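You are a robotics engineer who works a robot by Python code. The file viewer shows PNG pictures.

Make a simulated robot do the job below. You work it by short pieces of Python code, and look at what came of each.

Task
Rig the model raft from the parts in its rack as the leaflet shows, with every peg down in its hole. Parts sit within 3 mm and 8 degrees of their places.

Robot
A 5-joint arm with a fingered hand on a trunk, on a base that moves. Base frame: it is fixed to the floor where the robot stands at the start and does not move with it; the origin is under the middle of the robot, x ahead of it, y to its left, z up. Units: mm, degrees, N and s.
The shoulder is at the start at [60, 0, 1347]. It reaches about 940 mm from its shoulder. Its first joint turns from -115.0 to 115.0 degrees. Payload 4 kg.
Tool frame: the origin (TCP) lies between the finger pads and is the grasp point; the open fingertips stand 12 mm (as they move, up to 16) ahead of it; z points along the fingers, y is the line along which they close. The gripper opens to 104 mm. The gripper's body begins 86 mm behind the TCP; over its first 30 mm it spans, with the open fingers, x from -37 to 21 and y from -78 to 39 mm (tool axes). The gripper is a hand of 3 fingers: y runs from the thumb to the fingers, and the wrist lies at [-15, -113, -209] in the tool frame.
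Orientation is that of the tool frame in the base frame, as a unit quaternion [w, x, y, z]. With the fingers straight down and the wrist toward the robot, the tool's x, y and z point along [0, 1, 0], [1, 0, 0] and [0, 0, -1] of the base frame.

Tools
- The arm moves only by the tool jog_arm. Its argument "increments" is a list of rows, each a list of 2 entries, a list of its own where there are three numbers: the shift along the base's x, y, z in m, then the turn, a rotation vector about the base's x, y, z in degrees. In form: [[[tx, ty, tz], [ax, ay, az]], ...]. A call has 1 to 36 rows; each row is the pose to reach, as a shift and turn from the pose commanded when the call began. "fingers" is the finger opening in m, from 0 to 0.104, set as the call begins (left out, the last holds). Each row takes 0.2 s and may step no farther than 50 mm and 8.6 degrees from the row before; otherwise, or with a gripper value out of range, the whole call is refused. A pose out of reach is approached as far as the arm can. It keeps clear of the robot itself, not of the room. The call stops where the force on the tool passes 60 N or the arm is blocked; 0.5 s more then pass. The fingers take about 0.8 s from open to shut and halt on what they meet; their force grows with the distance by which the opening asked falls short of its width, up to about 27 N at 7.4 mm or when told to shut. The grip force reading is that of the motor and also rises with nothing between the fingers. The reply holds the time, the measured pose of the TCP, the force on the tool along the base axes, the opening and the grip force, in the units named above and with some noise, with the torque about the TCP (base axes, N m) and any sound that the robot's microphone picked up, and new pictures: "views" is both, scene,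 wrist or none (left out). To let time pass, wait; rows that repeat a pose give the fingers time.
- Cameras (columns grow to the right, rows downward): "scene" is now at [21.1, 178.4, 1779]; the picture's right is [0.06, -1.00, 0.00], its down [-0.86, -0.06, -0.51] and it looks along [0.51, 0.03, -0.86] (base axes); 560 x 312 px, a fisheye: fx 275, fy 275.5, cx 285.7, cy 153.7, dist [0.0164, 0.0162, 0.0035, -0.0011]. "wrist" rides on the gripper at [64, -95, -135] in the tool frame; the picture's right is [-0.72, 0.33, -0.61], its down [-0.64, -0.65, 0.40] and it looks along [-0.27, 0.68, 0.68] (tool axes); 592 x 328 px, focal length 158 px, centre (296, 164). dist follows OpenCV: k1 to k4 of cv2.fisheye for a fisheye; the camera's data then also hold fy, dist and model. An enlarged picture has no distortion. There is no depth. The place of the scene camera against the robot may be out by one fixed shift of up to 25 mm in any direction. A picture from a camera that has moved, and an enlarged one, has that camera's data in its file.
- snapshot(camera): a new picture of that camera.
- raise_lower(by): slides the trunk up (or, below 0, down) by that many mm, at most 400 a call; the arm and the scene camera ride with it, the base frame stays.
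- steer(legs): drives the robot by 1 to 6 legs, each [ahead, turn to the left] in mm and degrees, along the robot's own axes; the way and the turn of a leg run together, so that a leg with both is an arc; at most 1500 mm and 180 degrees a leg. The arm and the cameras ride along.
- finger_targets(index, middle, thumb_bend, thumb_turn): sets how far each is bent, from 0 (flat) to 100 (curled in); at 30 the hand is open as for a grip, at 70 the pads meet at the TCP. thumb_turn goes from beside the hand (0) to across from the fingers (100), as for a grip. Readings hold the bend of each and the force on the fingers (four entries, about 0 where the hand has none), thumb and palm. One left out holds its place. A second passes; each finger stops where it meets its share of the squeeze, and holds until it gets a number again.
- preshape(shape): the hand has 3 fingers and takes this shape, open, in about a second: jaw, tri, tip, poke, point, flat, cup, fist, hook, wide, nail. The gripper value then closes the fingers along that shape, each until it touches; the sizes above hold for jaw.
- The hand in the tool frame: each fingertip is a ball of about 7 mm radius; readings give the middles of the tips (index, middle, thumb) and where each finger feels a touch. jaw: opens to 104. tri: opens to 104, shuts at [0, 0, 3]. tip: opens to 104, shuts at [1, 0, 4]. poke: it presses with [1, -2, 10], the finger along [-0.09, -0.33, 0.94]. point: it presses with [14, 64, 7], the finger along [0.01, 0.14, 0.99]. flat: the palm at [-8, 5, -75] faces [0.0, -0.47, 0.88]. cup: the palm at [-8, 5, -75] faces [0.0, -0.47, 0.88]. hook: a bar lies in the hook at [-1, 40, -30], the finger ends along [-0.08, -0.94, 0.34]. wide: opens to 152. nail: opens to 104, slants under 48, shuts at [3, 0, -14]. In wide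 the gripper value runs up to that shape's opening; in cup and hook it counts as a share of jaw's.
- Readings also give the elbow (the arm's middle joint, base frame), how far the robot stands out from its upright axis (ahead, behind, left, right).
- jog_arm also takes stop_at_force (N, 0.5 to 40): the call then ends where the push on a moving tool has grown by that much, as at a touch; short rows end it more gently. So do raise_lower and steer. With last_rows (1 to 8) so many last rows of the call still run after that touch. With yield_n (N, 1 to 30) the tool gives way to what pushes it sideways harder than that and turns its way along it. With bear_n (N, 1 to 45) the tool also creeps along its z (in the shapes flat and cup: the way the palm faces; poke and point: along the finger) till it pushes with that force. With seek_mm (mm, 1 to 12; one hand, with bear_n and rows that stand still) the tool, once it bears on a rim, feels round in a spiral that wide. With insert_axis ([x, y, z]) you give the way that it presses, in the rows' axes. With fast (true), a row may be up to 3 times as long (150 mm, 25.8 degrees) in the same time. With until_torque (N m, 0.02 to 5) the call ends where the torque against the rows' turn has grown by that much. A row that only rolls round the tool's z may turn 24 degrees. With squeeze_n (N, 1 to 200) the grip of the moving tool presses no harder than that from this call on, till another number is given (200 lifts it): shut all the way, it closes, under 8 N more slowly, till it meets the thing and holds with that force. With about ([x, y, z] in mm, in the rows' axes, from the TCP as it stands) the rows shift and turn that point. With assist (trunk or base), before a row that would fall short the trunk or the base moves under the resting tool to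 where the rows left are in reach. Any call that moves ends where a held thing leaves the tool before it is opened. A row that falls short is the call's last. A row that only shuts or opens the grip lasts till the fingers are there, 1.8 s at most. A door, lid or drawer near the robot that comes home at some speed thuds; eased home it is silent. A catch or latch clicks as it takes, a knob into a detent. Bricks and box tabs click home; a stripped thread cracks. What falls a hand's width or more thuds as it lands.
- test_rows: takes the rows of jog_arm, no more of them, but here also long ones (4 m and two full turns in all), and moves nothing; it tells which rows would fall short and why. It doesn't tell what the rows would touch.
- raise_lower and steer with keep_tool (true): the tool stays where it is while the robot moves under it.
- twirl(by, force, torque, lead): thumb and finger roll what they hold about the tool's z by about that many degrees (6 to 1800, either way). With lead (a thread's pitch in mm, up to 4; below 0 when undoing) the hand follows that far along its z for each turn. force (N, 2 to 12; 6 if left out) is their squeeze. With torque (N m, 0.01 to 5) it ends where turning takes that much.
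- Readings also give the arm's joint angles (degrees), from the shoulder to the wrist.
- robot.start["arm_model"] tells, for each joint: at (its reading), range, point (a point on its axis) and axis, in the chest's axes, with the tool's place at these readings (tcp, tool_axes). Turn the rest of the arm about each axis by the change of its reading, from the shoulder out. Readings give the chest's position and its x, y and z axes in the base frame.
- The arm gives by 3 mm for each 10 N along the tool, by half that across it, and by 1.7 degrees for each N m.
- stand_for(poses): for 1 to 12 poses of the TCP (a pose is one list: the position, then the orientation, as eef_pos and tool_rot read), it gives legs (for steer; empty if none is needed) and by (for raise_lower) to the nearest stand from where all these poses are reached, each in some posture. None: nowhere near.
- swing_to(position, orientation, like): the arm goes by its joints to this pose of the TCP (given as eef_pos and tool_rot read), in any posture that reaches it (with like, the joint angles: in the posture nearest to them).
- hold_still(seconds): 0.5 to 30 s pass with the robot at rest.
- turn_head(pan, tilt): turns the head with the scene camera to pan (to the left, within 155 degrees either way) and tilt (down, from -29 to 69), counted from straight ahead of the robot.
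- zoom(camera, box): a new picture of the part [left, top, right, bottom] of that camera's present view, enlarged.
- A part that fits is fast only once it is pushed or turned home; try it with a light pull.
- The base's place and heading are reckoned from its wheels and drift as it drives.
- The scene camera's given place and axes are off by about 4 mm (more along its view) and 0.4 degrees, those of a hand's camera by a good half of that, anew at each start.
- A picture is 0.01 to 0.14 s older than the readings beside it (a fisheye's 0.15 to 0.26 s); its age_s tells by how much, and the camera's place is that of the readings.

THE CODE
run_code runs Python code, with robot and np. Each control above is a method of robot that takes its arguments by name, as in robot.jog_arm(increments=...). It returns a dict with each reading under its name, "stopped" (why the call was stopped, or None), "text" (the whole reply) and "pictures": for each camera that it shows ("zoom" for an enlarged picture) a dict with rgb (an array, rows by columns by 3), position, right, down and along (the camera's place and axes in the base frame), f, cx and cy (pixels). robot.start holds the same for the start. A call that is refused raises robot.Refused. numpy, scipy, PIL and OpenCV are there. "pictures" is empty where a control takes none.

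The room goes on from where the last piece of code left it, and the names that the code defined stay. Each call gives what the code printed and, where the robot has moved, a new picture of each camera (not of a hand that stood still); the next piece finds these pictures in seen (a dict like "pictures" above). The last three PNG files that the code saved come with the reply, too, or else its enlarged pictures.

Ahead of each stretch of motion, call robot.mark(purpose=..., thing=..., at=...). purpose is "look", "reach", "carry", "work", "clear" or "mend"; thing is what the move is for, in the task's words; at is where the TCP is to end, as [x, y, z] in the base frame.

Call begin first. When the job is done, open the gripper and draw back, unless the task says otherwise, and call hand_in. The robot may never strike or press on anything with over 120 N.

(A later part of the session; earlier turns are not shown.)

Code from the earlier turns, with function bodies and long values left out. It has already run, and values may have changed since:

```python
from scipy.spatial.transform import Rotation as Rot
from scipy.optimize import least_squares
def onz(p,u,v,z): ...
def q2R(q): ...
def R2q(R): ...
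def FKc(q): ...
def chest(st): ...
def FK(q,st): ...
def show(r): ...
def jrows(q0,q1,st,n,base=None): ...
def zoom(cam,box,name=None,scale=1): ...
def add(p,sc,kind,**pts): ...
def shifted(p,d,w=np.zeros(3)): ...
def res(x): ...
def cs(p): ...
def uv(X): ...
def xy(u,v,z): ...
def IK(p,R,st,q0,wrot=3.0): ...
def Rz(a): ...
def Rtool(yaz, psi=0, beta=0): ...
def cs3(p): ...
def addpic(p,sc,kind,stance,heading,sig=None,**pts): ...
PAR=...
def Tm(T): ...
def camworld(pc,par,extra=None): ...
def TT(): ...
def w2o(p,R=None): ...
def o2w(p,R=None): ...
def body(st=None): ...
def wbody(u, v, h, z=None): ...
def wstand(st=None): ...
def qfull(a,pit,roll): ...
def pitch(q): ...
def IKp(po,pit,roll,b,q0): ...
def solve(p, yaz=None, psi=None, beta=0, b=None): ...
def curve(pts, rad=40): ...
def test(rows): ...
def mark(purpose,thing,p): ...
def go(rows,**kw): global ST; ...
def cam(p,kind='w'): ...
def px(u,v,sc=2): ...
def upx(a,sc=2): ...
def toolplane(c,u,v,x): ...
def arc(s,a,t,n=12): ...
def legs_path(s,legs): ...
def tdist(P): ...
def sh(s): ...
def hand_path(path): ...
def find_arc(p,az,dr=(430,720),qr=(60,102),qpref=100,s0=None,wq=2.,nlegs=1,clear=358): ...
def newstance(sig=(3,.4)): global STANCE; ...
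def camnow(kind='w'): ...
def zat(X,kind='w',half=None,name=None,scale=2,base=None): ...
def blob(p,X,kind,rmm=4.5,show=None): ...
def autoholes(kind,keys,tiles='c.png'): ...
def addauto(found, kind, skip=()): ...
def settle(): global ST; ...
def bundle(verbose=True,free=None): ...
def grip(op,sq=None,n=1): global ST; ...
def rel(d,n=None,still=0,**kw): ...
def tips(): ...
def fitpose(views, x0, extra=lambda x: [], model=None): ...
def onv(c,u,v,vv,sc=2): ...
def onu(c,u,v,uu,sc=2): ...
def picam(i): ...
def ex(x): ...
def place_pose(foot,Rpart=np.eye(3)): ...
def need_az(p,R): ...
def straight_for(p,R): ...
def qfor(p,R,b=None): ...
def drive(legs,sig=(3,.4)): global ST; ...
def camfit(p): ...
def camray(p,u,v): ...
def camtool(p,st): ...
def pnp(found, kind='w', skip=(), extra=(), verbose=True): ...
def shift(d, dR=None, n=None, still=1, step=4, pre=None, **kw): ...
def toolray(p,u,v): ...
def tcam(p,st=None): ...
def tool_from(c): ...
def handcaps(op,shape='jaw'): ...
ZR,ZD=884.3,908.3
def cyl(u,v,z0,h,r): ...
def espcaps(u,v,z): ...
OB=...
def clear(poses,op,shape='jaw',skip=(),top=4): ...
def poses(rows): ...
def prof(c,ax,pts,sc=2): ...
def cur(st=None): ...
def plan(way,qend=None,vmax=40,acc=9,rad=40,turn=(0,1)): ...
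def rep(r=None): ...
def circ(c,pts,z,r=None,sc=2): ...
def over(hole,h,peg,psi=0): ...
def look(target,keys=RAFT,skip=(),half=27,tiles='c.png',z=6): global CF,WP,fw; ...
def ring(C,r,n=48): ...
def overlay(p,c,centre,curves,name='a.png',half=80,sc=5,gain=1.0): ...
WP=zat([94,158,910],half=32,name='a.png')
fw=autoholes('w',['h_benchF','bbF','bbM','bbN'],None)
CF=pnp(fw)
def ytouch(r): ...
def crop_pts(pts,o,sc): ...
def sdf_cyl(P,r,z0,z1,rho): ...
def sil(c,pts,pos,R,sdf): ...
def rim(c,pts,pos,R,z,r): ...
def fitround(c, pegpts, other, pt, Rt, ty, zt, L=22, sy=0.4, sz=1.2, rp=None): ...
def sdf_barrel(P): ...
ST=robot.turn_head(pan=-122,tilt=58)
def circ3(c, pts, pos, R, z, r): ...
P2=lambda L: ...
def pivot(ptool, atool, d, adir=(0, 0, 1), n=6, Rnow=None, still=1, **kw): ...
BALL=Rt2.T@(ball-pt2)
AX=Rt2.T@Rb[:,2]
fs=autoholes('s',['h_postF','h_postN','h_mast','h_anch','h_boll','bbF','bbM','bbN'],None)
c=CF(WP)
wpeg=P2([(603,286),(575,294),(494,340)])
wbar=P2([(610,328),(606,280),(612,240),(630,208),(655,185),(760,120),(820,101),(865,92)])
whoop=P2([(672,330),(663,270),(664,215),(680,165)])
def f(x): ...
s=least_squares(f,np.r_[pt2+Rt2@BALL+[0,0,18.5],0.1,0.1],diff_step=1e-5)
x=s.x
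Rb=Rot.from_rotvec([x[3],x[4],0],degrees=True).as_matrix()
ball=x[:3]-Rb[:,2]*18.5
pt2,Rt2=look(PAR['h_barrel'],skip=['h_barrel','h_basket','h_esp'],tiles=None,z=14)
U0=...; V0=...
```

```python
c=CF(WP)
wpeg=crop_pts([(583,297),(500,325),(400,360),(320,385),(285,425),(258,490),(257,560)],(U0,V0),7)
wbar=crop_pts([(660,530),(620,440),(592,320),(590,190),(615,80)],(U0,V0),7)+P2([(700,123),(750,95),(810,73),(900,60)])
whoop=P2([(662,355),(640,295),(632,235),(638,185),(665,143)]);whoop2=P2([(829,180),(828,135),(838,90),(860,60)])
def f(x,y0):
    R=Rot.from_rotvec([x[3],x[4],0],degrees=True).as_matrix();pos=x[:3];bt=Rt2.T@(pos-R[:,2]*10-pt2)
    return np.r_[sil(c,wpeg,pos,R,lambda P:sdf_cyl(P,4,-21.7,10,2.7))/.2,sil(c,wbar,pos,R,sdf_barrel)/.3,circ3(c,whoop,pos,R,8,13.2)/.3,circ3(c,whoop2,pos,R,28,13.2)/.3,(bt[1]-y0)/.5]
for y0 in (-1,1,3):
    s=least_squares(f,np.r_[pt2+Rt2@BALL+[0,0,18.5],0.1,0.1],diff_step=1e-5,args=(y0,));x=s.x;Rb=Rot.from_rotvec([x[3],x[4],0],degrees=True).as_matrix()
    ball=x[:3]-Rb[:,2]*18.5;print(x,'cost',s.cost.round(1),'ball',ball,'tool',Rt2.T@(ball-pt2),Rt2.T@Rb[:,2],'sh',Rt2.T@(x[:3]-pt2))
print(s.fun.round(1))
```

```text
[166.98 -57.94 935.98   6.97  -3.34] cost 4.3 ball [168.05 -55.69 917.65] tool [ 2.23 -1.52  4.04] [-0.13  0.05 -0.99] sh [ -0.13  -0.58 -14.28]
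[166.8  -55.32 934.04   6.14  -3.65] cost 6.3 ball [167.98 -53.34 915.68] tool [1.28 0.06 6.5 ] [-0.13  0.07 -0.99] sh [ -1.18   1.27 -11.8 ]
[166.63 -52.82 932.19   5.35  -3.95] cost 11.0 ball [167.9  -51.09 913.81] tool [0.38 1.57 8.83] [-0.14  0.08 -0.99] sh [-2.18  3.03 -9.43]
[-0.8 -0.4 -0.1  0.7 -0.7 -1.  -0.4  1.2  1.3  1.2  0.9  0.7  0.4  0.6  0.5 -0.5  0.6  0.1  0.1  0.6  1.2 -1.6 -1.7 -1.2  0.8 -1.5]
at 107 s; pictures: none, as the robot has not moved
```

```python
BALL=np.array([0.8,0.8,7.7]);AX=np.array([-.135,.075,-.988])
pivot(BALL,AX,np.array([0.1,0.2,0]),n=4,Rnow=Rt2,still=0)
shift([0,0,-6],step=1,still=1,stop_at_force=1.5);tips()
pt2,Rt2=look(PAR['h_barrel'],skip=['h_barrel','h_basket','h_esp'],tiles=None,z=14);print('ball',pt2+Rt2@BALL)
U0,V0=overlay(WP,CF(WP),PAR['h_barrel']+[0,0,10],[(ring(PAR['h_barrel'],4.2),(0,255,0))],half=70,sc=7,gain=2.5,name='c.png')
if ST.get('touch'): print([pt2+Rt2@t for t in ST['touch'] if t])
```

```text
q end [ 62.34  28.03 134.88 -24.8  -11.57]
t 108.4 stop: None | pos [168.12 -53.62 921.42] (eef [170.34 -55.96 920.1 ] ) yaz 124.56 z [ 0.07  0.14 -0.99] F [1.27 0.68 3.1 ] T [ 0.03 -0.01  0.  ] open 5.6 grip 0.1 q [62.3, 28.4, 0.0, 134.8, 0.0, -25.3, -11.7]
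  * touch: [[13.3, 8.1, 11.0], -, [0.3, -13.6, 10.8]]
t 109.5 stop: stopped in row 2: the force on the tool changed by as much as was asked; the commanded pose now lies on the row's line, as far along as the tool got | pos [168.01 -53.88 921.94] (eef [170.15 -56.31 920.6 ] ) yaz 124.58 z [ 0.07  0.14 -0.99] F [-0.16  0.76  2.6 ] T [ 0.02  0.04 -0.01] open 5.2 grip 0.1 q [62.3, 28.3, 0.0, 134.9, 0.0, -25.3, -11.7]
  * touch: [[14.1, 8.8, 12.5], -, -]
  * stopped in row 2: the force on the tool changed by as much as was asked; the commanded pose now lies on the row's line, as far along as the tool got
   tips [[9.0, 8.4, 3.4], [-8.3, 7.9, 2.9], [-0.2, -10.8, 2.7]] ff [2.8, 0.1, 0.0, 0.0, 0.2, 0.1] touch [[14.1, 8.8, 12.5], None, None]
h_oar off mm [-1.04 -1.17] fill 0.58
h_benchN off mm [-0.8  -0.83] fill 0.53
h_postF off mm [0.12 0.18] fill 0.44
h_postN off mm [-0.25  0.5 ] fill 0.67
h_mast off mm [-0.22  0.44] fill 0.68
h_anch off mm [-0.   0.8] fill 0.61
pnp e [ 0.56  0.36  1.36 -0.02 -0.01  0.04] res [ 0.7  0.3 -0.4 -0.2 -0.6 -0.3 -0.2  0.6  0.6 -0.7  0.   0.1]
tcp by holes [168.41 -52.55 921.39]
ball [167.83 -51.23 913.74]
[array([152.71, -51.33, 907.81])]
at 109 s; pictures: scene, wrist, a.png, c.png
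```

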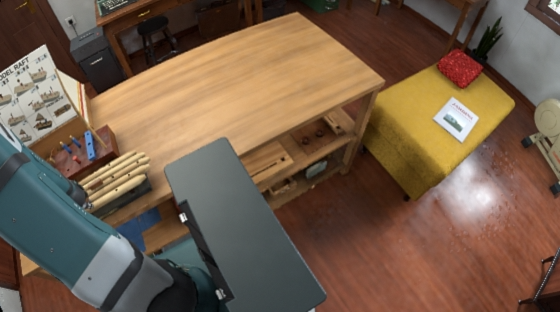

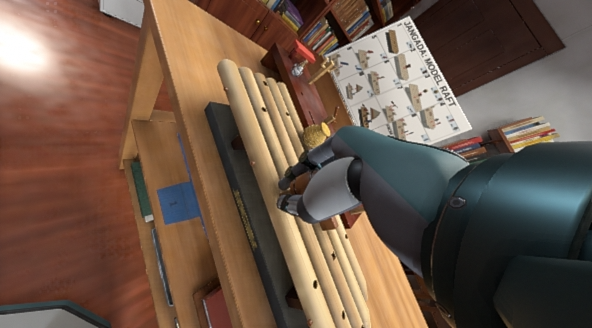

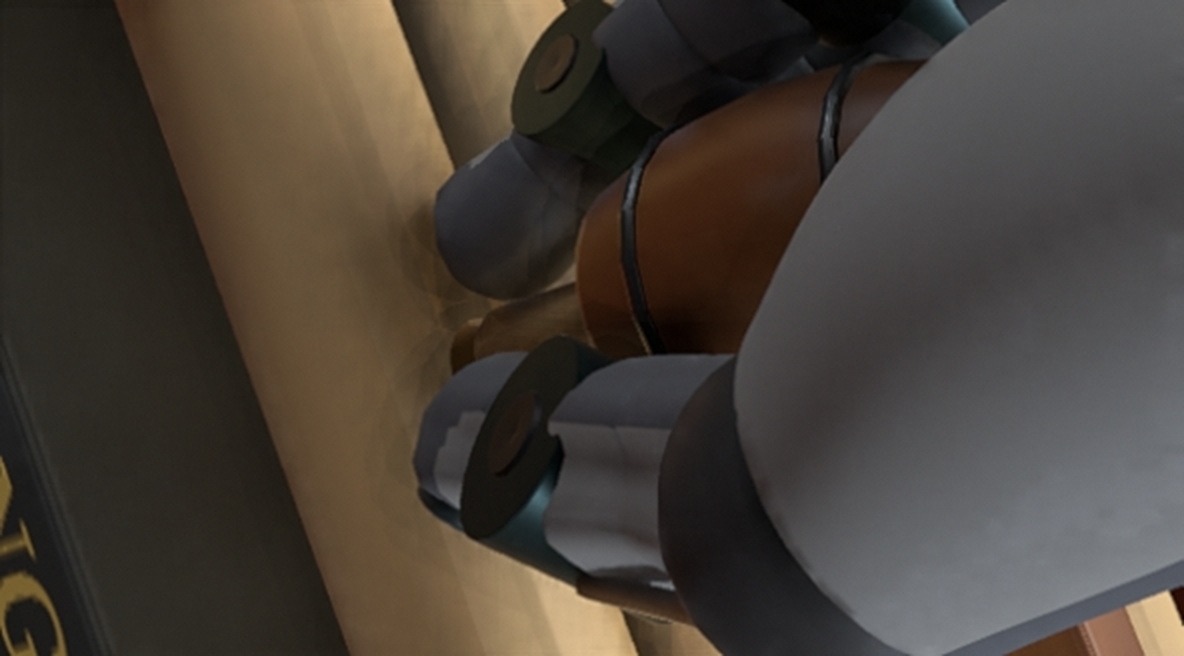

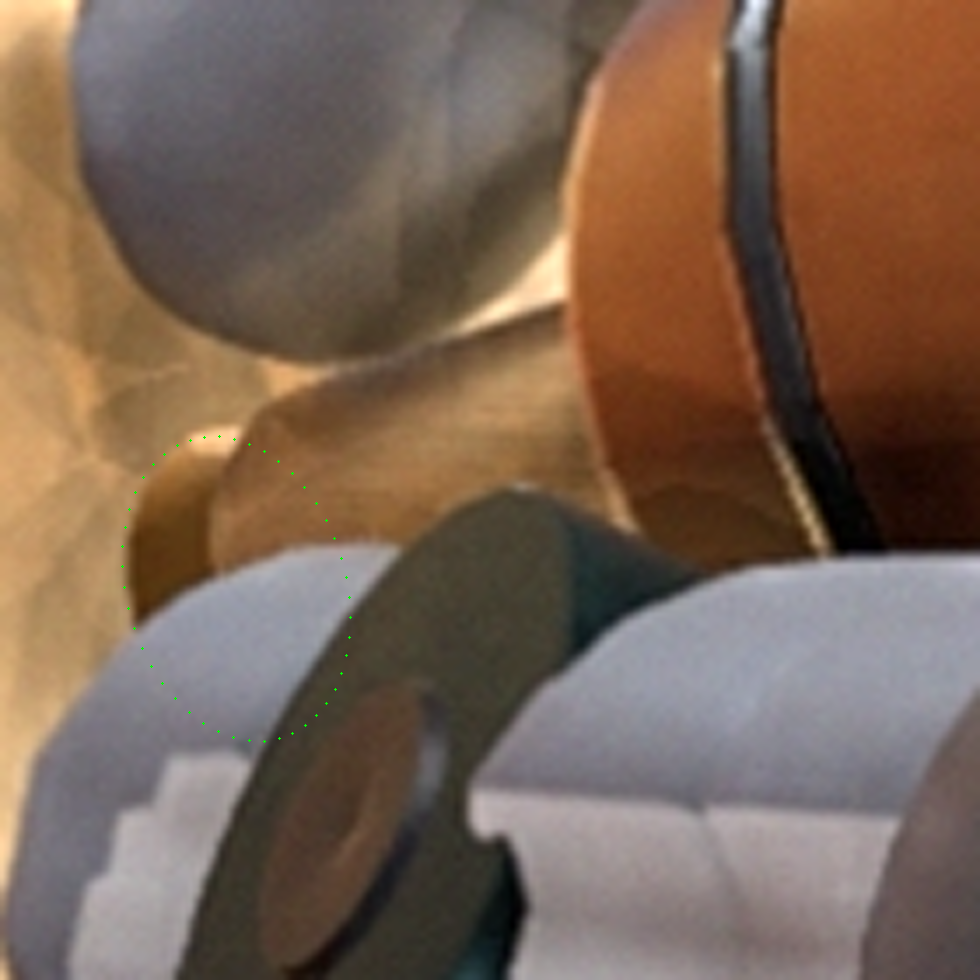

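```python
grip(0.0105)
WP=zat(PAR['h_barrel']+[0,0,14],half=27,name='a.png')
U0,V0=overlay(WP,CF(WP),PAR['h_barrel']+[0,0,10],[(ring(PAR['h_barrel'],4.2),(0,255,0))],half=70,sc=7,gain=2.5,name='c.png')
```

```text
t 110.1 stop: None | pos [168.1  -54.1  921.26] (eef [171.08 -56.7  920.3 ] ) yaz 124.60 z [ 0.07  0.14 -0.99] F [-0.15 -0.49  0.4 ] T [ 0.01 -0.   -0.04] open 9.6 grip 0.1 q [62.3, 28.4, 0.0, 134.9, 0.0, -25.3, -11.7]
tips [[8.8, 10.6, 3.9], [-8.1, 9.2, 2.4], [-0.3, -12.0, 3.3]] ff [0.7, 0.2, 0.0, 0.0, 0.0, 0.0] touch [[13.0, 11.0, 11.3], None, None]
at 110 s; pictures: scene, wrist, a.png, c.png
```

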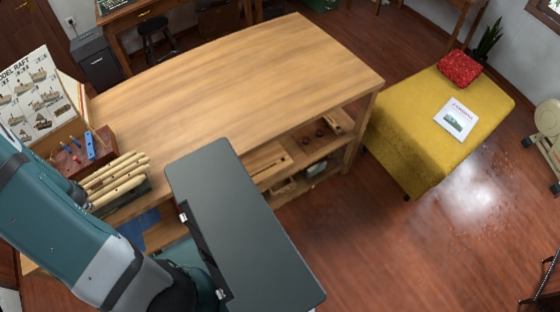

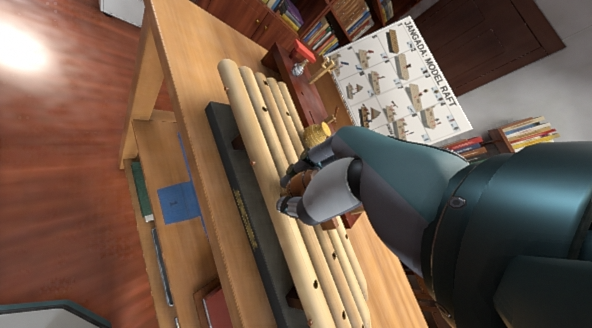

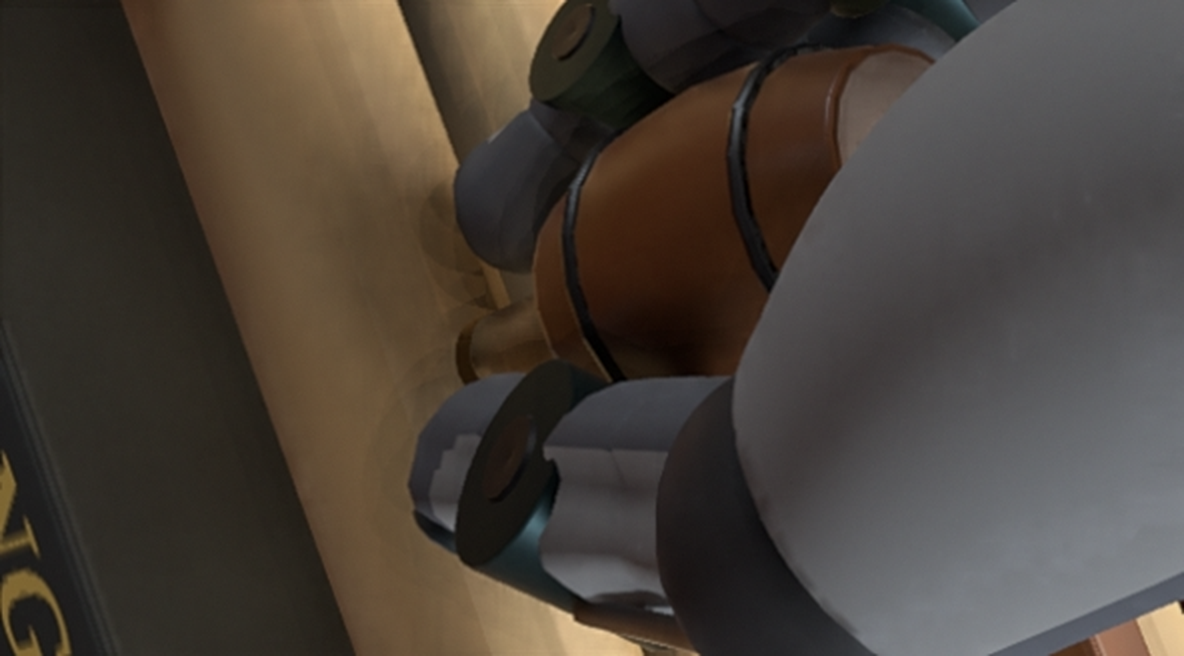

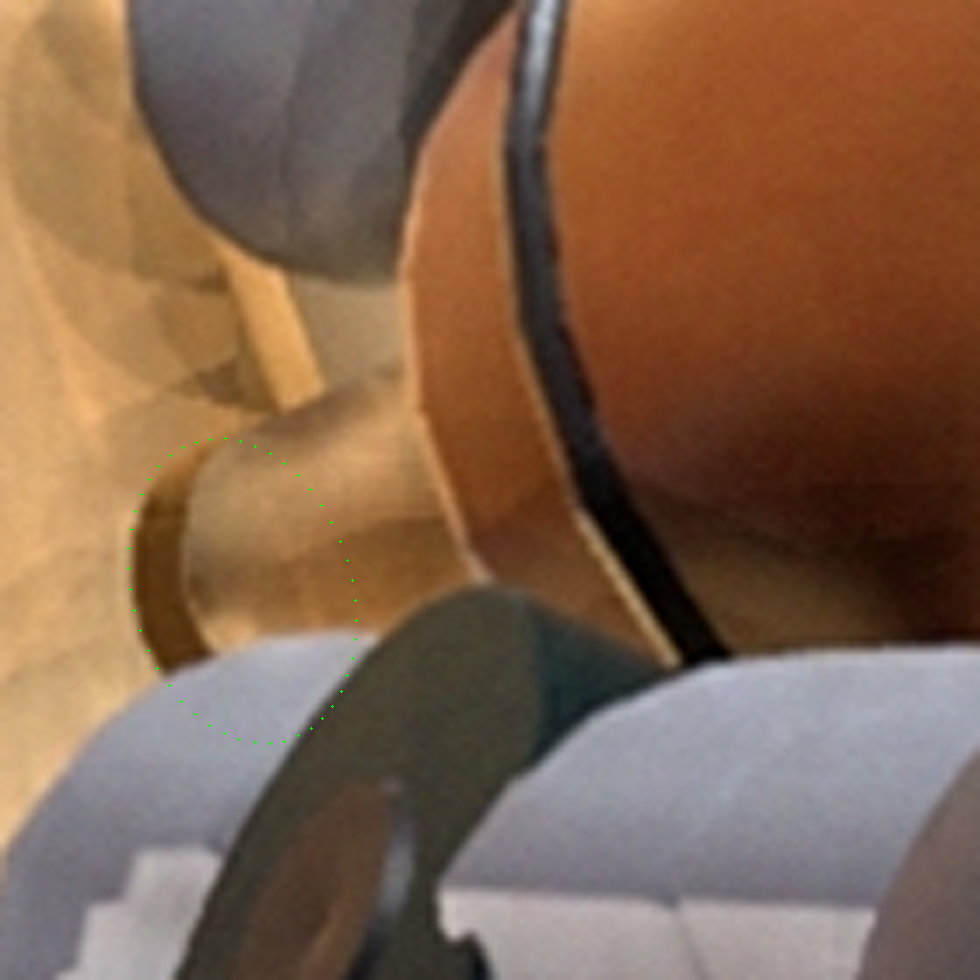

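```python
def look2(keys):
    global CF,fw
    fw=autoholes('w',keys,None);CF=pnp(fw);return tool_from(CF(fw[0][1]))
pt2,Rt2=look2(['h_oar','h_benchN','h_postF','h_postN','h_mast','h_anch']);c=CF(WP)
wpeg=crop_pts([(395,373),(340,388),(280,412),(220,445),(190,495),(182,560),(190,610),(210,650)],(U0,V0),7)
wbar=crop_pts([(485,580),(450,520),(415,400),(402,270),(420,160)],(U0,V0),7)+P2([(640,122),(690,88),(740,68),(830,47)])
whoop=P2([(612,372),(580,310),(567,250),(573,195),(590,160)]);whoop2=P2([(768,280),(745,225),(735,160),(742,105),(770,62)]);wtop=P2([(841,160),(838,120),(850,78),(885,52),(925,58)])
def f(x,zb):
    R=Rot.from_rotvec([x[3],x[4],0],degrees=True).as_matrix();pos=x[:3];b=pos-R[:,2]*18.5
    return np.r_[sil(c,wpeg,pos,R,lambda P:sdf_cyl(P,4,-21.7,10,2.7))/.15,sil(c,wbar,pos,R,sdf_barrel)/.3,circ3(c,whoop,pos,R,8,13.2)/.3,circ3(c,whoop2,pos,R,28,13.2)/.3,circ3(c,wtop,pos,R,36.2,10.55)/.3,(b[2]-zb)/.1]
for zb in (910,911,912,913):
    s=least_squares(f,np.r_[168,-52,930,0.1,0.1],diff_step=1e-5,args=(zb,));x=s.x;Rb=Rot.from_rotvec([x[3],x[4],0],degrees=True).as_matrix()
    ball=x[:3]-Rb[:,2]*18.5;print(x,'cost',s.cost.round(1),'ball',ball,'tool',Rt2.T@(ball-pt2),'sh',Rt2.T@(x[:3]-pt2))
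print(s.fun.round(1))
```

```text
h_oar off mm [-1.12 -1.11] fill 0.58
h_benchN off mm [-0.88 -0.79] fill 0.53
h_postF off mm [0.05 0.21] fill 0.43
h_postN off mm [-0.31  0.55] fill 0.67
h_mast off mm [-0.26  0.51] fill 0.68
h_anch off mm [-0.04  0.83] fill 0.61
pnp e [ 0.62  0.3   1.36 -0.02 -0.    0.05] res [ 0.6  0.3 -0.4 -0.1 -0.5 -0.2 -0.1  0.6  0.5 -0.8 -0.1  0.1]
[167.26 -52.77 928.37   6.95  -2.04] cost 11.9 ball [167.91 -50.53 910.02] tool [ 0.75  1.26 10.9 ] sh [-0.01  1.25 -7.58]
[167.26 -53.84 929.35   7.31  -1.92] cost 10.2 ball [167.88 -51.49 911.01] tool [1.17 0.57 9.79] sh [ 0.45  0.44 -8.7 ]
[167.27 -54.93 930.33   7.66  -1.81] cost 9.5 ball [167.85 -52.46 912.  ] tool [ 1.59 -0.13  8.67] sh [ 0.91 -0.38 -9.82]
[167.27 -56.01 931.31   8.02  -1.69] cost 9.6 ball [167.82 -53.42 913.  ] tool [ 2.02 -0.83  7.54] sh [  1.37  -1.19 -10.94]
[-1.5 -0.1  0.2  0.6  0.  -0.7 -0.4 -0.2 -0.2  0.3  0.4  0.9  1.2 -0.1  0.5  0.1  0.1 -0.5 -0.3  0.5  1.   1.3 -1.2 -0.9 -0.5  0.3  0.9 -0.5 -0.   0.  -1.
 -2.3 -0. ]
at 110 s; pictures: 473_zoom.png, 474_zoom.png, 475_zoom.png
```

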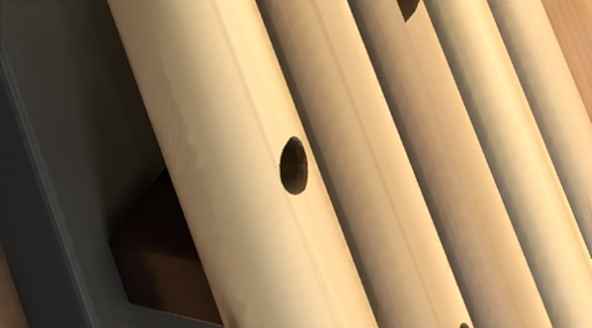

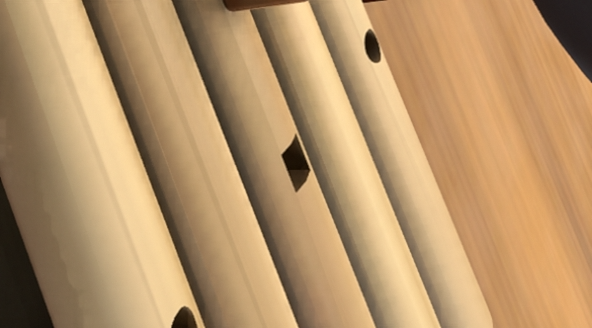

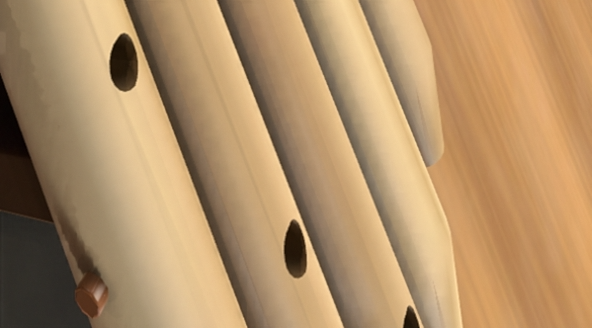

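```python
pivot(np.array([0.3,0.7,-8.4]),np.array([0,0,-1.]),np.array([0.7,1.4,0.2]),n=4,Rnow=Rt2,still=1);tips()
pt2,Rt2=look(PAR['h_barrel'],skip=['h_barrel','h_basket','h_esp'],tiles=None,z=14)
U0,V0=overlay(WP,CF(WP),PAR['h_barrel']+[0,0,10],[(ring(PAR['h_barrel'],4.2),(0,255,0))],half=70,sc=7,gain=2.5,name='c.png')
```

```text
q end [ 63.25  28.03 132.03 -16.88   0.18]
t 111.6 stop: None | pos [169.05 -51.97 920.93] (eef [170.82 -54.86 921.5 ] ) yaz 113.84 z [-0.   -0.01 -1.  ] F [ 0.37  0.48 -0.7 ] T [-0.02 -0.04  0.  ] open 9.7 grip 0.0 q [63.3, 28.1, 0.0, 131.8, 0.0, -16.6, 0.3]
   tips [[8.8, 10.6, 3.9], [-8.1, 9.2, 2.4], [0.4, -13.4, 2.4]] ff [0.1, 0.2, 0.0, 0.0, 0.1, 0.0] touch None
h_oar off mm [-0.07 -0.1 ] fill 0.71
h_benchF off mm [ 0.08 -0.03] fill 0.52
h_benchN off mm [ 0.08 -0.07] fill 0.64
h_postF off mm [0.24 0.36] fill 0.49
h_postN off mm [0.14 0.27] fill 0.72
h_mast off mm [0.08 0.42] fill 0.75
h_anch off mm [0.19 0.48] fill 0.66
h_boll off mm [0.24 0.57] fill 0.59
pnp e [-0.06  0.04  0.35  0.03 -0.   -0.03] res [ 0.6  0.  -0.   0.  -0.4  0.1 -0.2 -0.3 -0.2  0.7  0.4 -0.6 -0.  -0.   0.  -0.1]
tcp by holes [168.96 -51.71 920.67]
at 112 s; pictures: scene, wrist, a.png, c.png
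```

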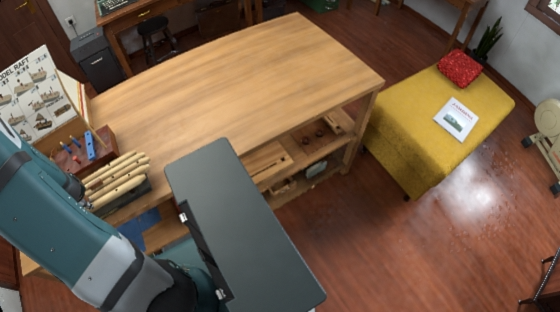

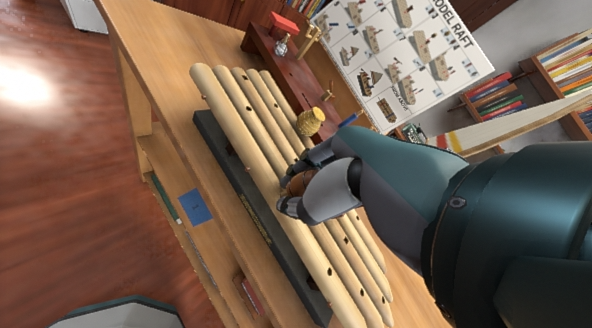

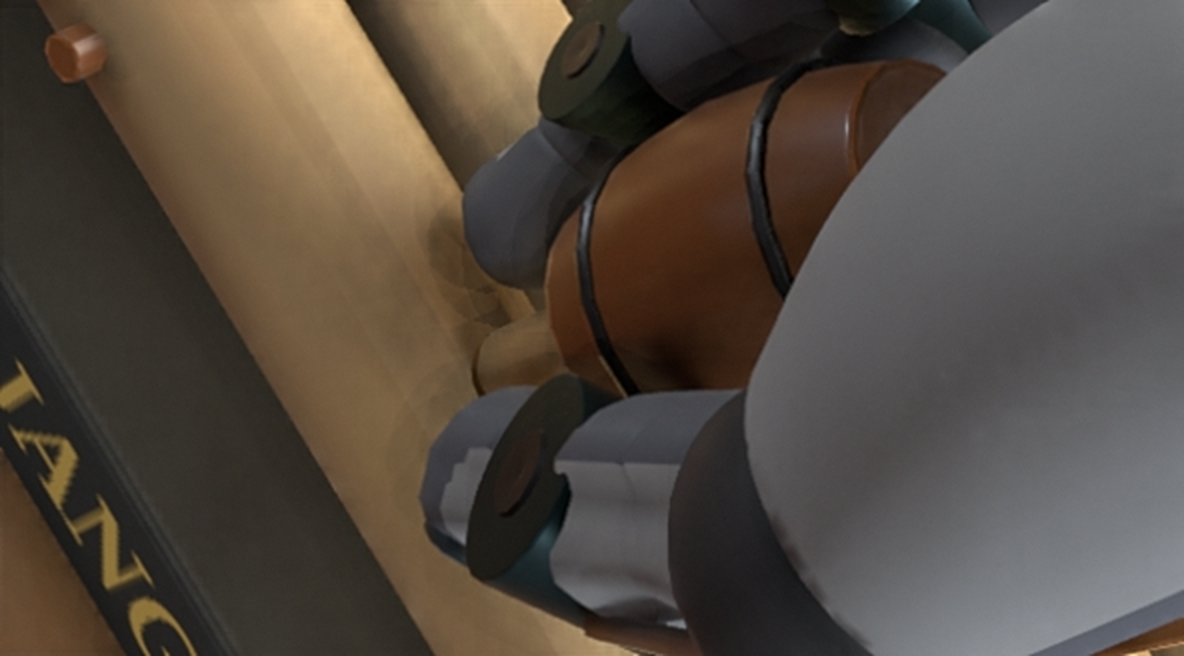

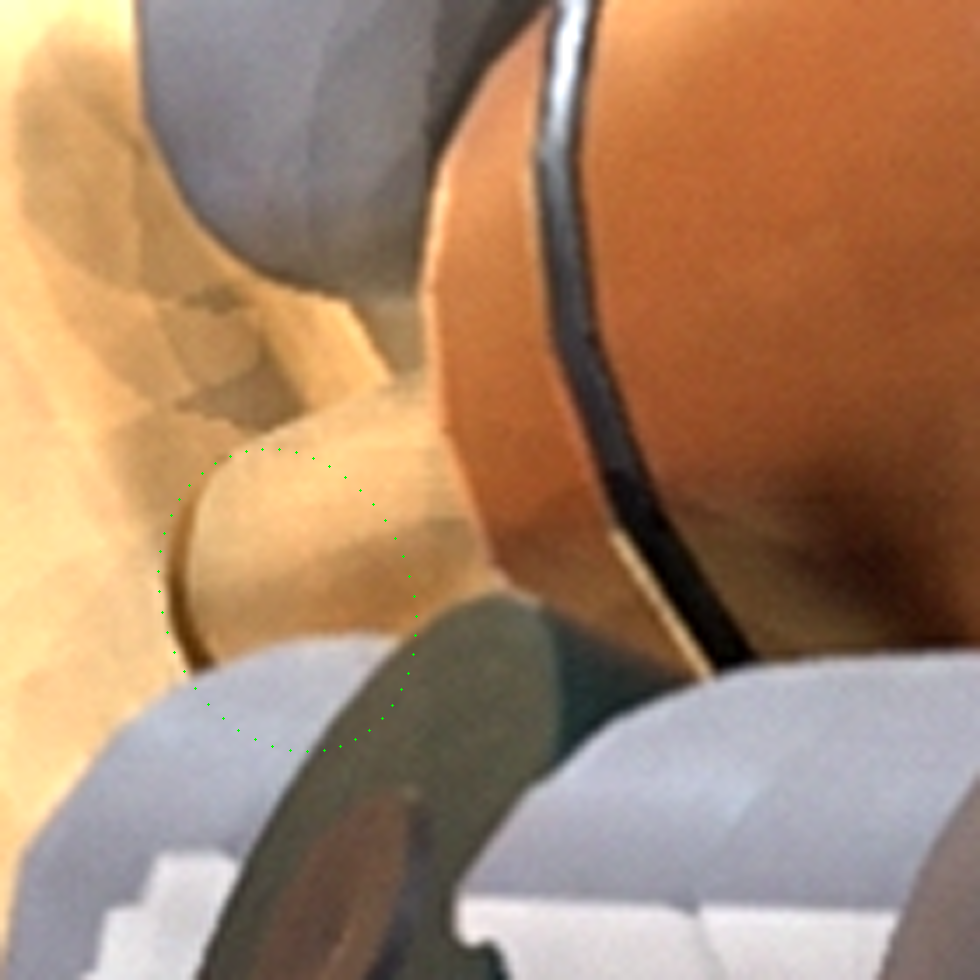

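```python
grip(0.0145)
WP=zat(PAR['h_barrel']+[0,0,14],half=27,name='a.png')
```

```text
t 112.2 stop: None | pos [169.12 -52.17 920.78] (eef [170.95 -55.04 921.4 ] ) yaz 113.89 z [ 0.   -0.01 -1.  ] F [ 0.13 -0.18  0.1 ] T [ 0.   -0.04 -0.01] open 16.2 grip 0.0 q [63.3, 28.1, 0.0, 131.8, 0.0, -16.6, 0.3]
tips [[8.8, 13.7, 4.0], [-9.6, 14.1, 3.1], [0.3, -14.9, 2.9]] ff [0.0, 0.1, 0.0, 0.0, 0.0, 0.0] touch None
at 112 s; pictures: scene, wrist, a.png
```

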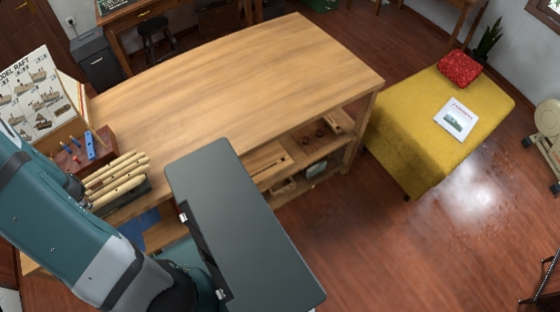

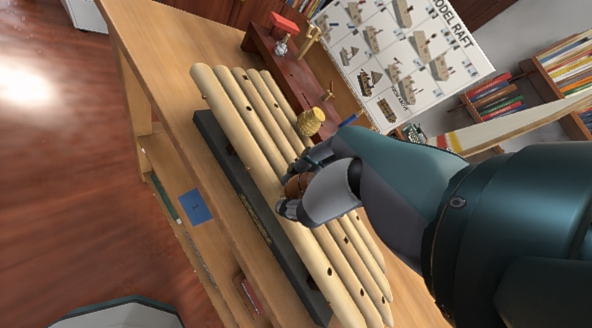

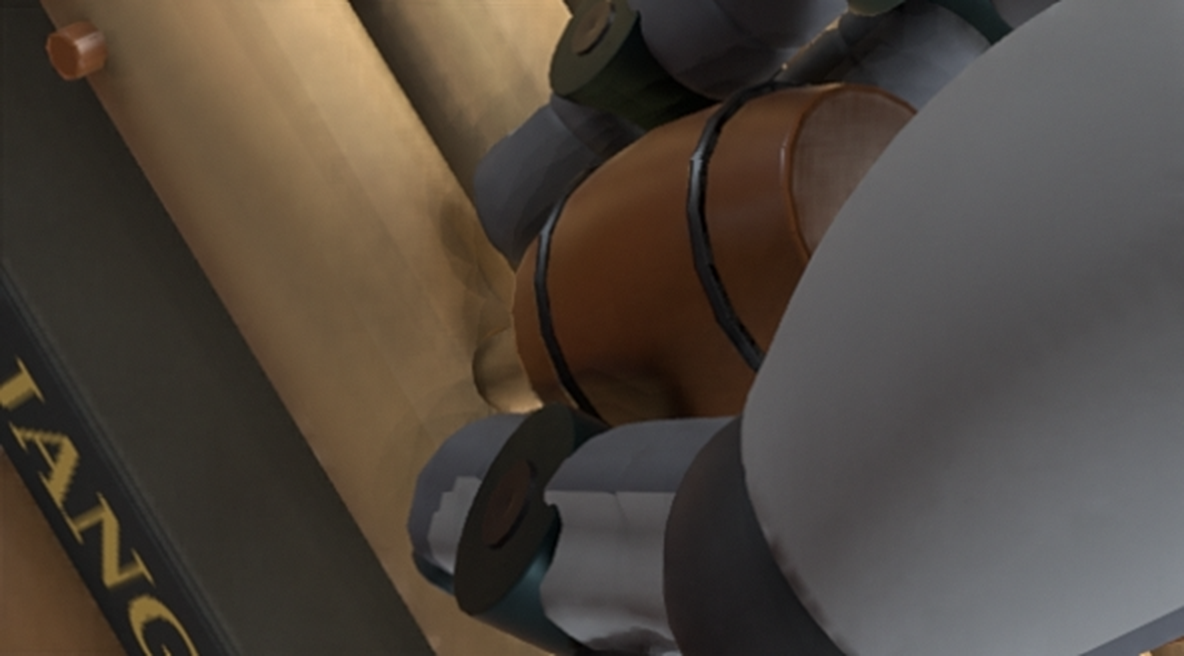

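```python
grip(0.042,n=2)
WP=zat(PAR['h_barrel']+[0,0,18],half=27,name='a.png')
overlay(WP,CF(WP),PAR['h_barrel']+[0,0,22],[(ring([168,-52,ZD+36.2],10.55),(0,255,0)),(ring([168,-52,ZD+8],13.3),(0,255,0))],half=160,sc=3,gain=1.6,name='a.png')
```

```text
t 113.2 stop: None | pos [169.1  -52.16 920.9 ] (eef [170.86 -54.99 921.4 ] ) yaz 113.90 z [-0.   -0.01 -1.  ] F [ 0.36  0.03 -0.5 ] T [-0.01  0.03  0.  ] open 43.3 grip 0.0 q [63.3, 28.1, 0.0, 131.8, 0.0, -16.6, 0.3]
tips [[9.4, 28.0, 4.0], [-9.1, 28.4, 2.9], [-0.6, -29.2, 2.1]] ff [0.0, 0.1, 0.1, 0.1, 0.0, 0.0] touch None
at 113 s; pictures: scene, wrist, a.png
```

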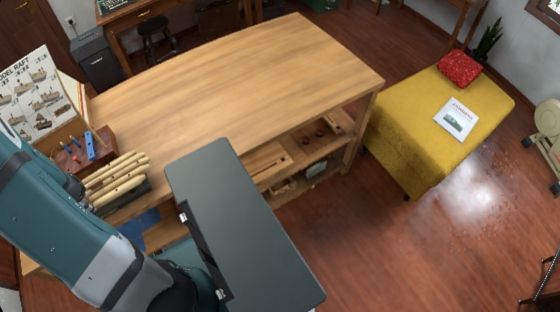

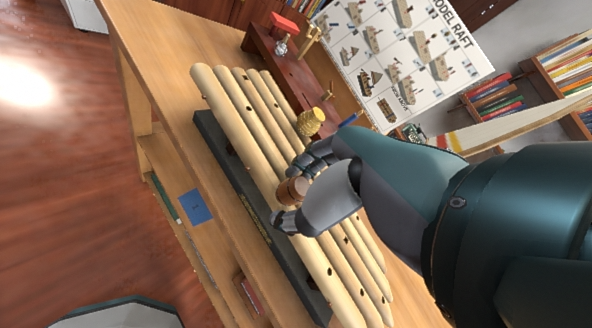

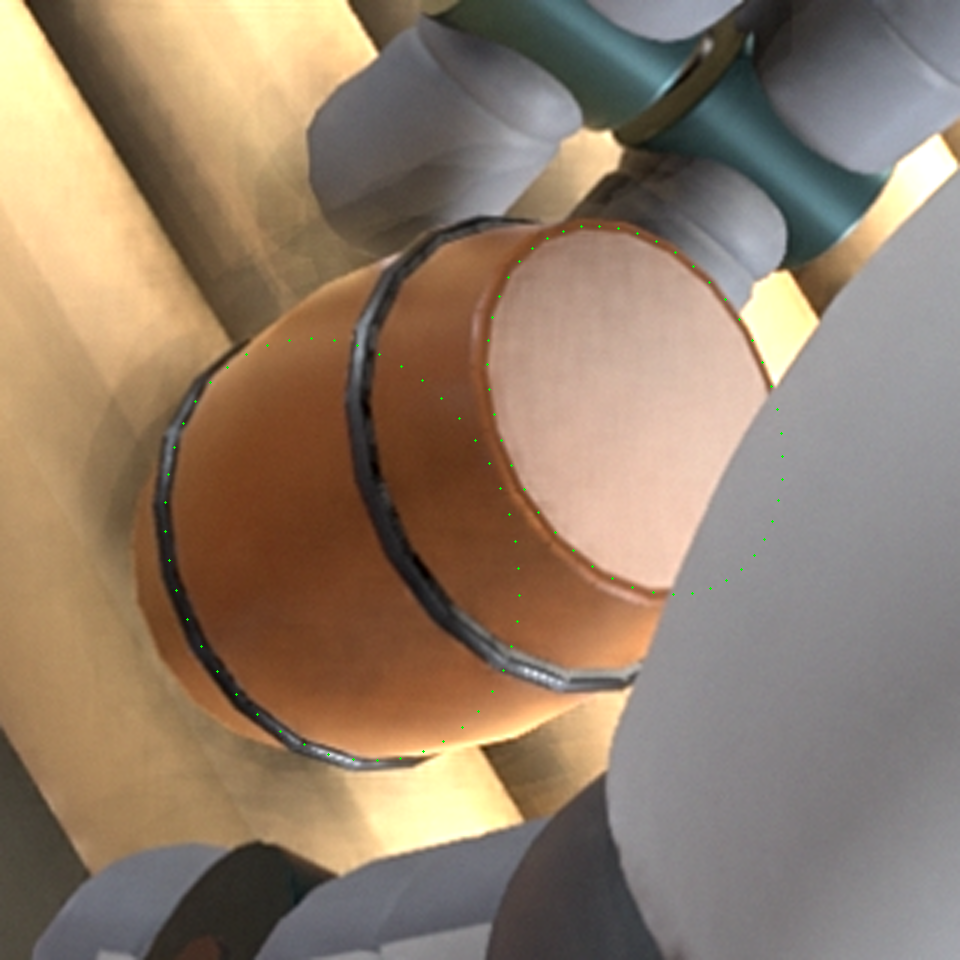

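```python
OB['barrel']=cyl(168,-52,ZD,36,14)
pre=np.array([149.2,157.6,938.]);qe,Re,yz,e=solve(pre,psi=0)
rows=plan([cur()[0]+[0,0,55],pre+[0,0,36],pre],qe,rad=28,vmax=36,acc=7);clear(poses(rows)[5:],42)
clear([(pre-[0,0,z],Re) for z in range(0,35,5)],34,skip=['bollard'])
mark('reach','bollard',pre);go(rows+[rows[-1]])
pt,Rt=look([149,157,905],keys=['h_benchF','h_benchN','h_esp','h_oar','bbF','bbM','bbN'],half=30)
```

```text
rows 12 ikerr 0.0 qmin [ 63.  21.  88. -16.   0.] qmax [ 69.  47. 132.  10.   0.]
clear [('barrel', (7.9, 'thumb')), ('bollard', (16.8, 'thumb')), ('post2', (23.5, 'middle')), ('cb', (25.1, 'middle'))]
clear [('rack', (11.7, 'index')), ('post2', (19.7, 'middle')), ('post1', (28.7, 'index')), ('blue', (32.2, 'thumb'))]
t 116.1 stop: None | pos [149.38 157.43 937.94] (eef [150.13 154.33 936.3 ] ) yaz 108.67 z [ 0.01  0.   -1.  ] F [-0.04  0.14 -0.2 ] T [-0.    0.01 -0.02] open 43.3 grip 0.0 q [69.1, 47.1, 0.0, 88.2, 0.0, 7.8, -0.4]
bbN off mm [0.01 0.15] fill 0.85
pnp e [-0.01 -0.11  0.06  0.   -0.    0.  ] res [-0. -0.]
tcp by holes [149.29 157.52 937.94]
at 116 s; pictures: scene, wrist, c.png, a.png
```

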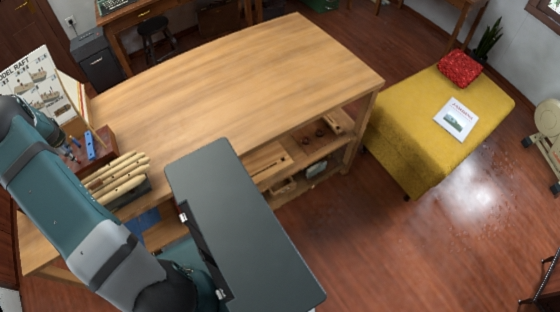

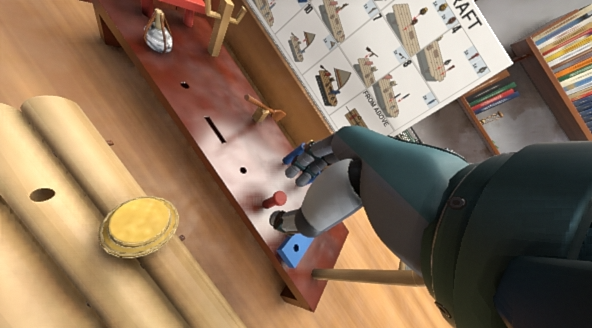

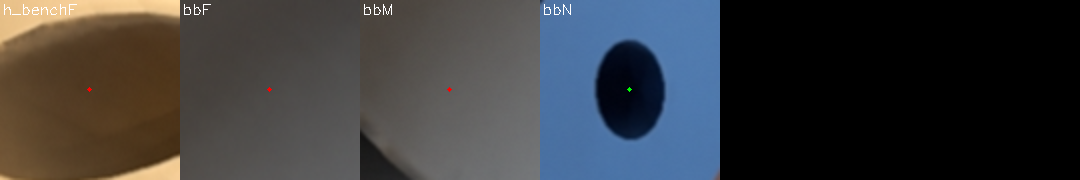

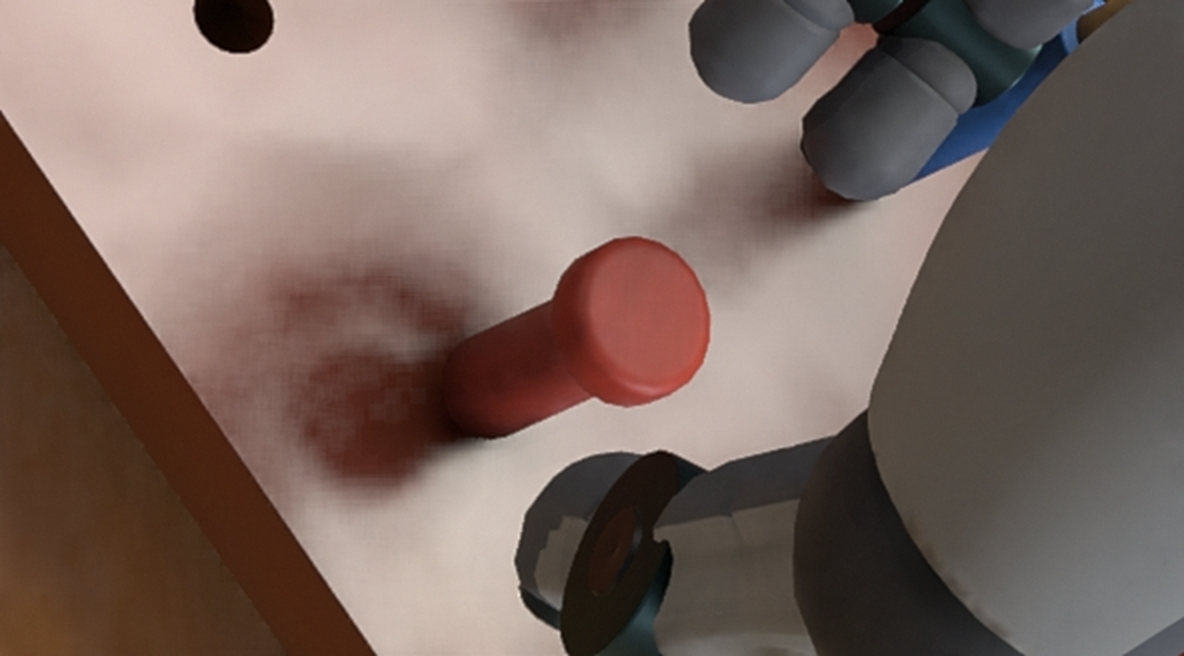

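```python
c=CF(WP)
for k,g in dict(r_basket=[-39.7,163,ZR],r_barrel=[94.3,159.3,ZR]).items():
    z=zat(g);r=blob(z,g,'w',5.2);PAR[k]=onz(CF(z),*r[0],ZR);print(k,PAR[k],r[1:])
T=onz(c,*px(645,316),920.3);print(T,prof(c,T,[(470,337),(550,302),(520,432),(590,399)]),circ(c,[(444,385),(452,420),(485,437),(450,355)],ZR,6))
pg=np.r_[T[:2],905.]+Rt@[0,0.5,0];d=pg-pt;print(d)
shift(d,step=7,pre=[[d[0],d[1],-8]],fingers=0.032);tips()
grip(0,7);TCH=[];ytouch(6)
pt,Rt=look([149,157,900],keys=['r_basket','r_barrel','bbF','bbM','bbN'],half=30);ZIN=pt[2]-ZR;print('shoulder in tool',ZIN)
```

```text
r_basket [-40.41 162.75 884.3 ] (array([-0.69, -0.49]), np.float64(0.8361332869392292))
r_barrel [ 94.41 159.16 884.3 ] (array([-0.04,  0.27]), np.float64(0.8553394980383164))
[149.4  156.92 920.3 ] [[  6.49 886.68]
 [  5.93 905.19]
 [  6.33 888.96]
 [  5.9  905.1 ]] (array([149.44, 157.44,   5.  ]), array([-0.28,  0.22, -0.05,  0.15]))
[ -0.05  -0.13 -32.94]
t 117.4 stop: None | pos [149.38 156.5  905.65] (eef [149.28 154.22 904.8 ] ) yaz 108.65 z [ 0.01  0.   -1.  ] F [-0.11 -0.85 -0.2 ] T [ 0.02 -0.02  0.  ] open 33.5 grip 0.1 q [69.0, 50.7, 0.0, 87.7, 0.0, 4.6, -0.3]
   tips [[9.1, 23.0, 4.2], [-9.7, 22.9, 3.7], [0.6, -24.2, 3.2]] ff [0.0, 0.1, 0.1, 0.0, 0.0, 0.0] touch None
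t 119.1 stop: None | pos [149.42 156.93 905.75] (eef [149.33 154.53 904.9 ] ) yaz 108.64 z [ 0.01  0.   -1.  ] F [-0.44  1.94 -0.5 ] T [ 0.03 -0.03 -0.02] open 6.7 grip 5.4 q [69.0, 50.7, 0.0, 87.7, 0.0, 4.5, -0.3]
tips [[9.6, 6.6, 4.3], [-7.2, 6.1, 4.4], [-0.9, -12.3, 1.7]] ff [2.6, 3.3, 0.0, 0.0, 3.8, 0.1] touch [[5.6, 3.0, 3.6], [-3.1, 2.7, 9.1], [0.1, -6.3, 2.2]]
touch circle [ 1.38 -0.78  5.68] mean [ 1.38 -0.78  5.68]
r_basket off mm [0.22 0.3 ] fill 1.03
r_barrel off mm [0.44 0.54] fill 1.06
bbN off mm [0.79 1.03] fill 0.79
pnp e [-0.53 -0.42  0.75  0.05 -0.04  0.02] res [-0.  -0.2  0.1  0.3 -0.1 -0.1]
tcp by holes [148.61 157.39 905.06]
shoulder in tool 20.755201911391964
at 119 s; pictures: scene, wrist, c.png, a.png
```

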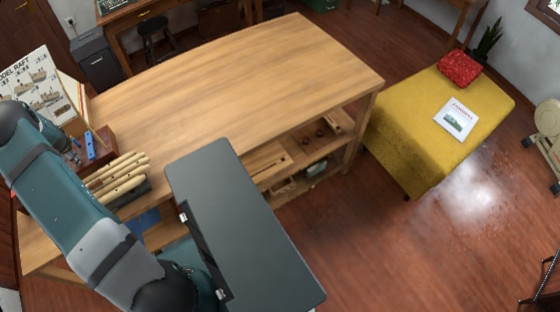

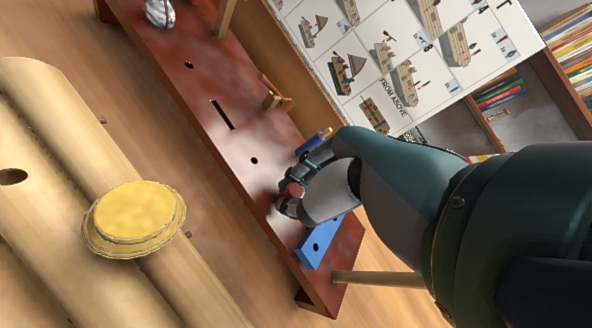

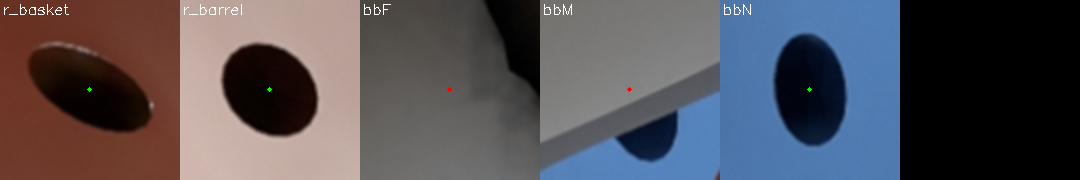

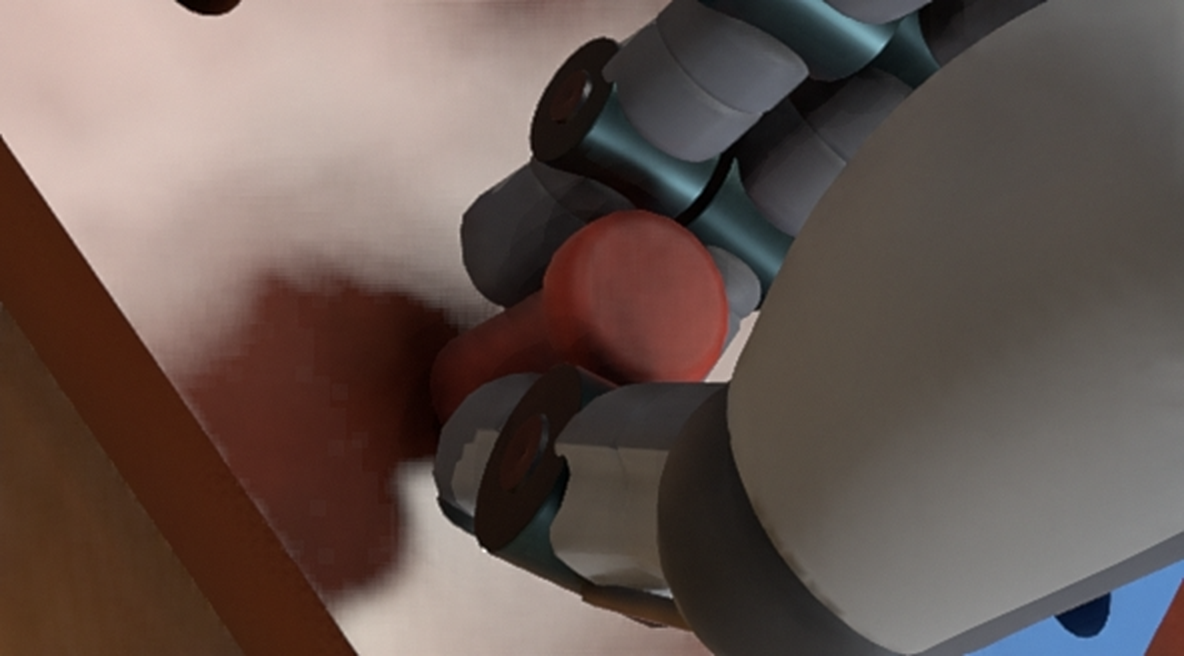

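```python
mark('carry','bollard',[365,0,929]);rel([0,0,30],n=6,still=1,stop_at_force=4);ytouch(6);tips()
pt,Rt=look([149,157,915],keys=['r_basket','r_barrel','bbF','bbM','bbN'],half=27,tiles=None)
```

```text
t 120.7 stop: None | pos [150.74 157.11 936.45] (eef [150.78 155.12 935.4 ] ) yaz 108.64 z [ 0.01  0.   -1.  ] F [ 0.52 -0.73 -0.1 ] T [0.   0.02 0.  ] open 3.8 grip 5.5 q [69.1, 47.4, 0.0, 88.1, 0.0, 7.5, -0.4]
  * touch: [[6.7, 3.3, 3.7], [-3.1, 1.9, 4.3], [-0.2, -6.4, 1.9]]
touch circle [ 2.29 -0.87  6.06] mean [ 1.84 -0.83  5.87]
   tips [[9.1, 7.6, 3.9], [-9.0, 5.3, 2.3], [-0.3, -12.0, 3.5]] ff [4.2, 2.8, 0.1, 0.0, 4.3, 0.0] touch [[6.7, 3.3, 3.7], [-3.1, 1.9, 4.3], [-0.2, -6.4, 1.9]]
r_basket off mm [0.31 0.29] fill 1.11
r_barrel off mm [0.69 0.89] fill 1.14
bbN off mm [1.05 1.46] fill 0.85
pnp e [-1.02 -0.8   1.12  0.01 -0.01 -0.01] res [-0.  0. -0.  0. -0. -0.]
tcp by holes [149.5  157.73 935.38]
at 121 s; pictures: scene, wrist, a.png
```

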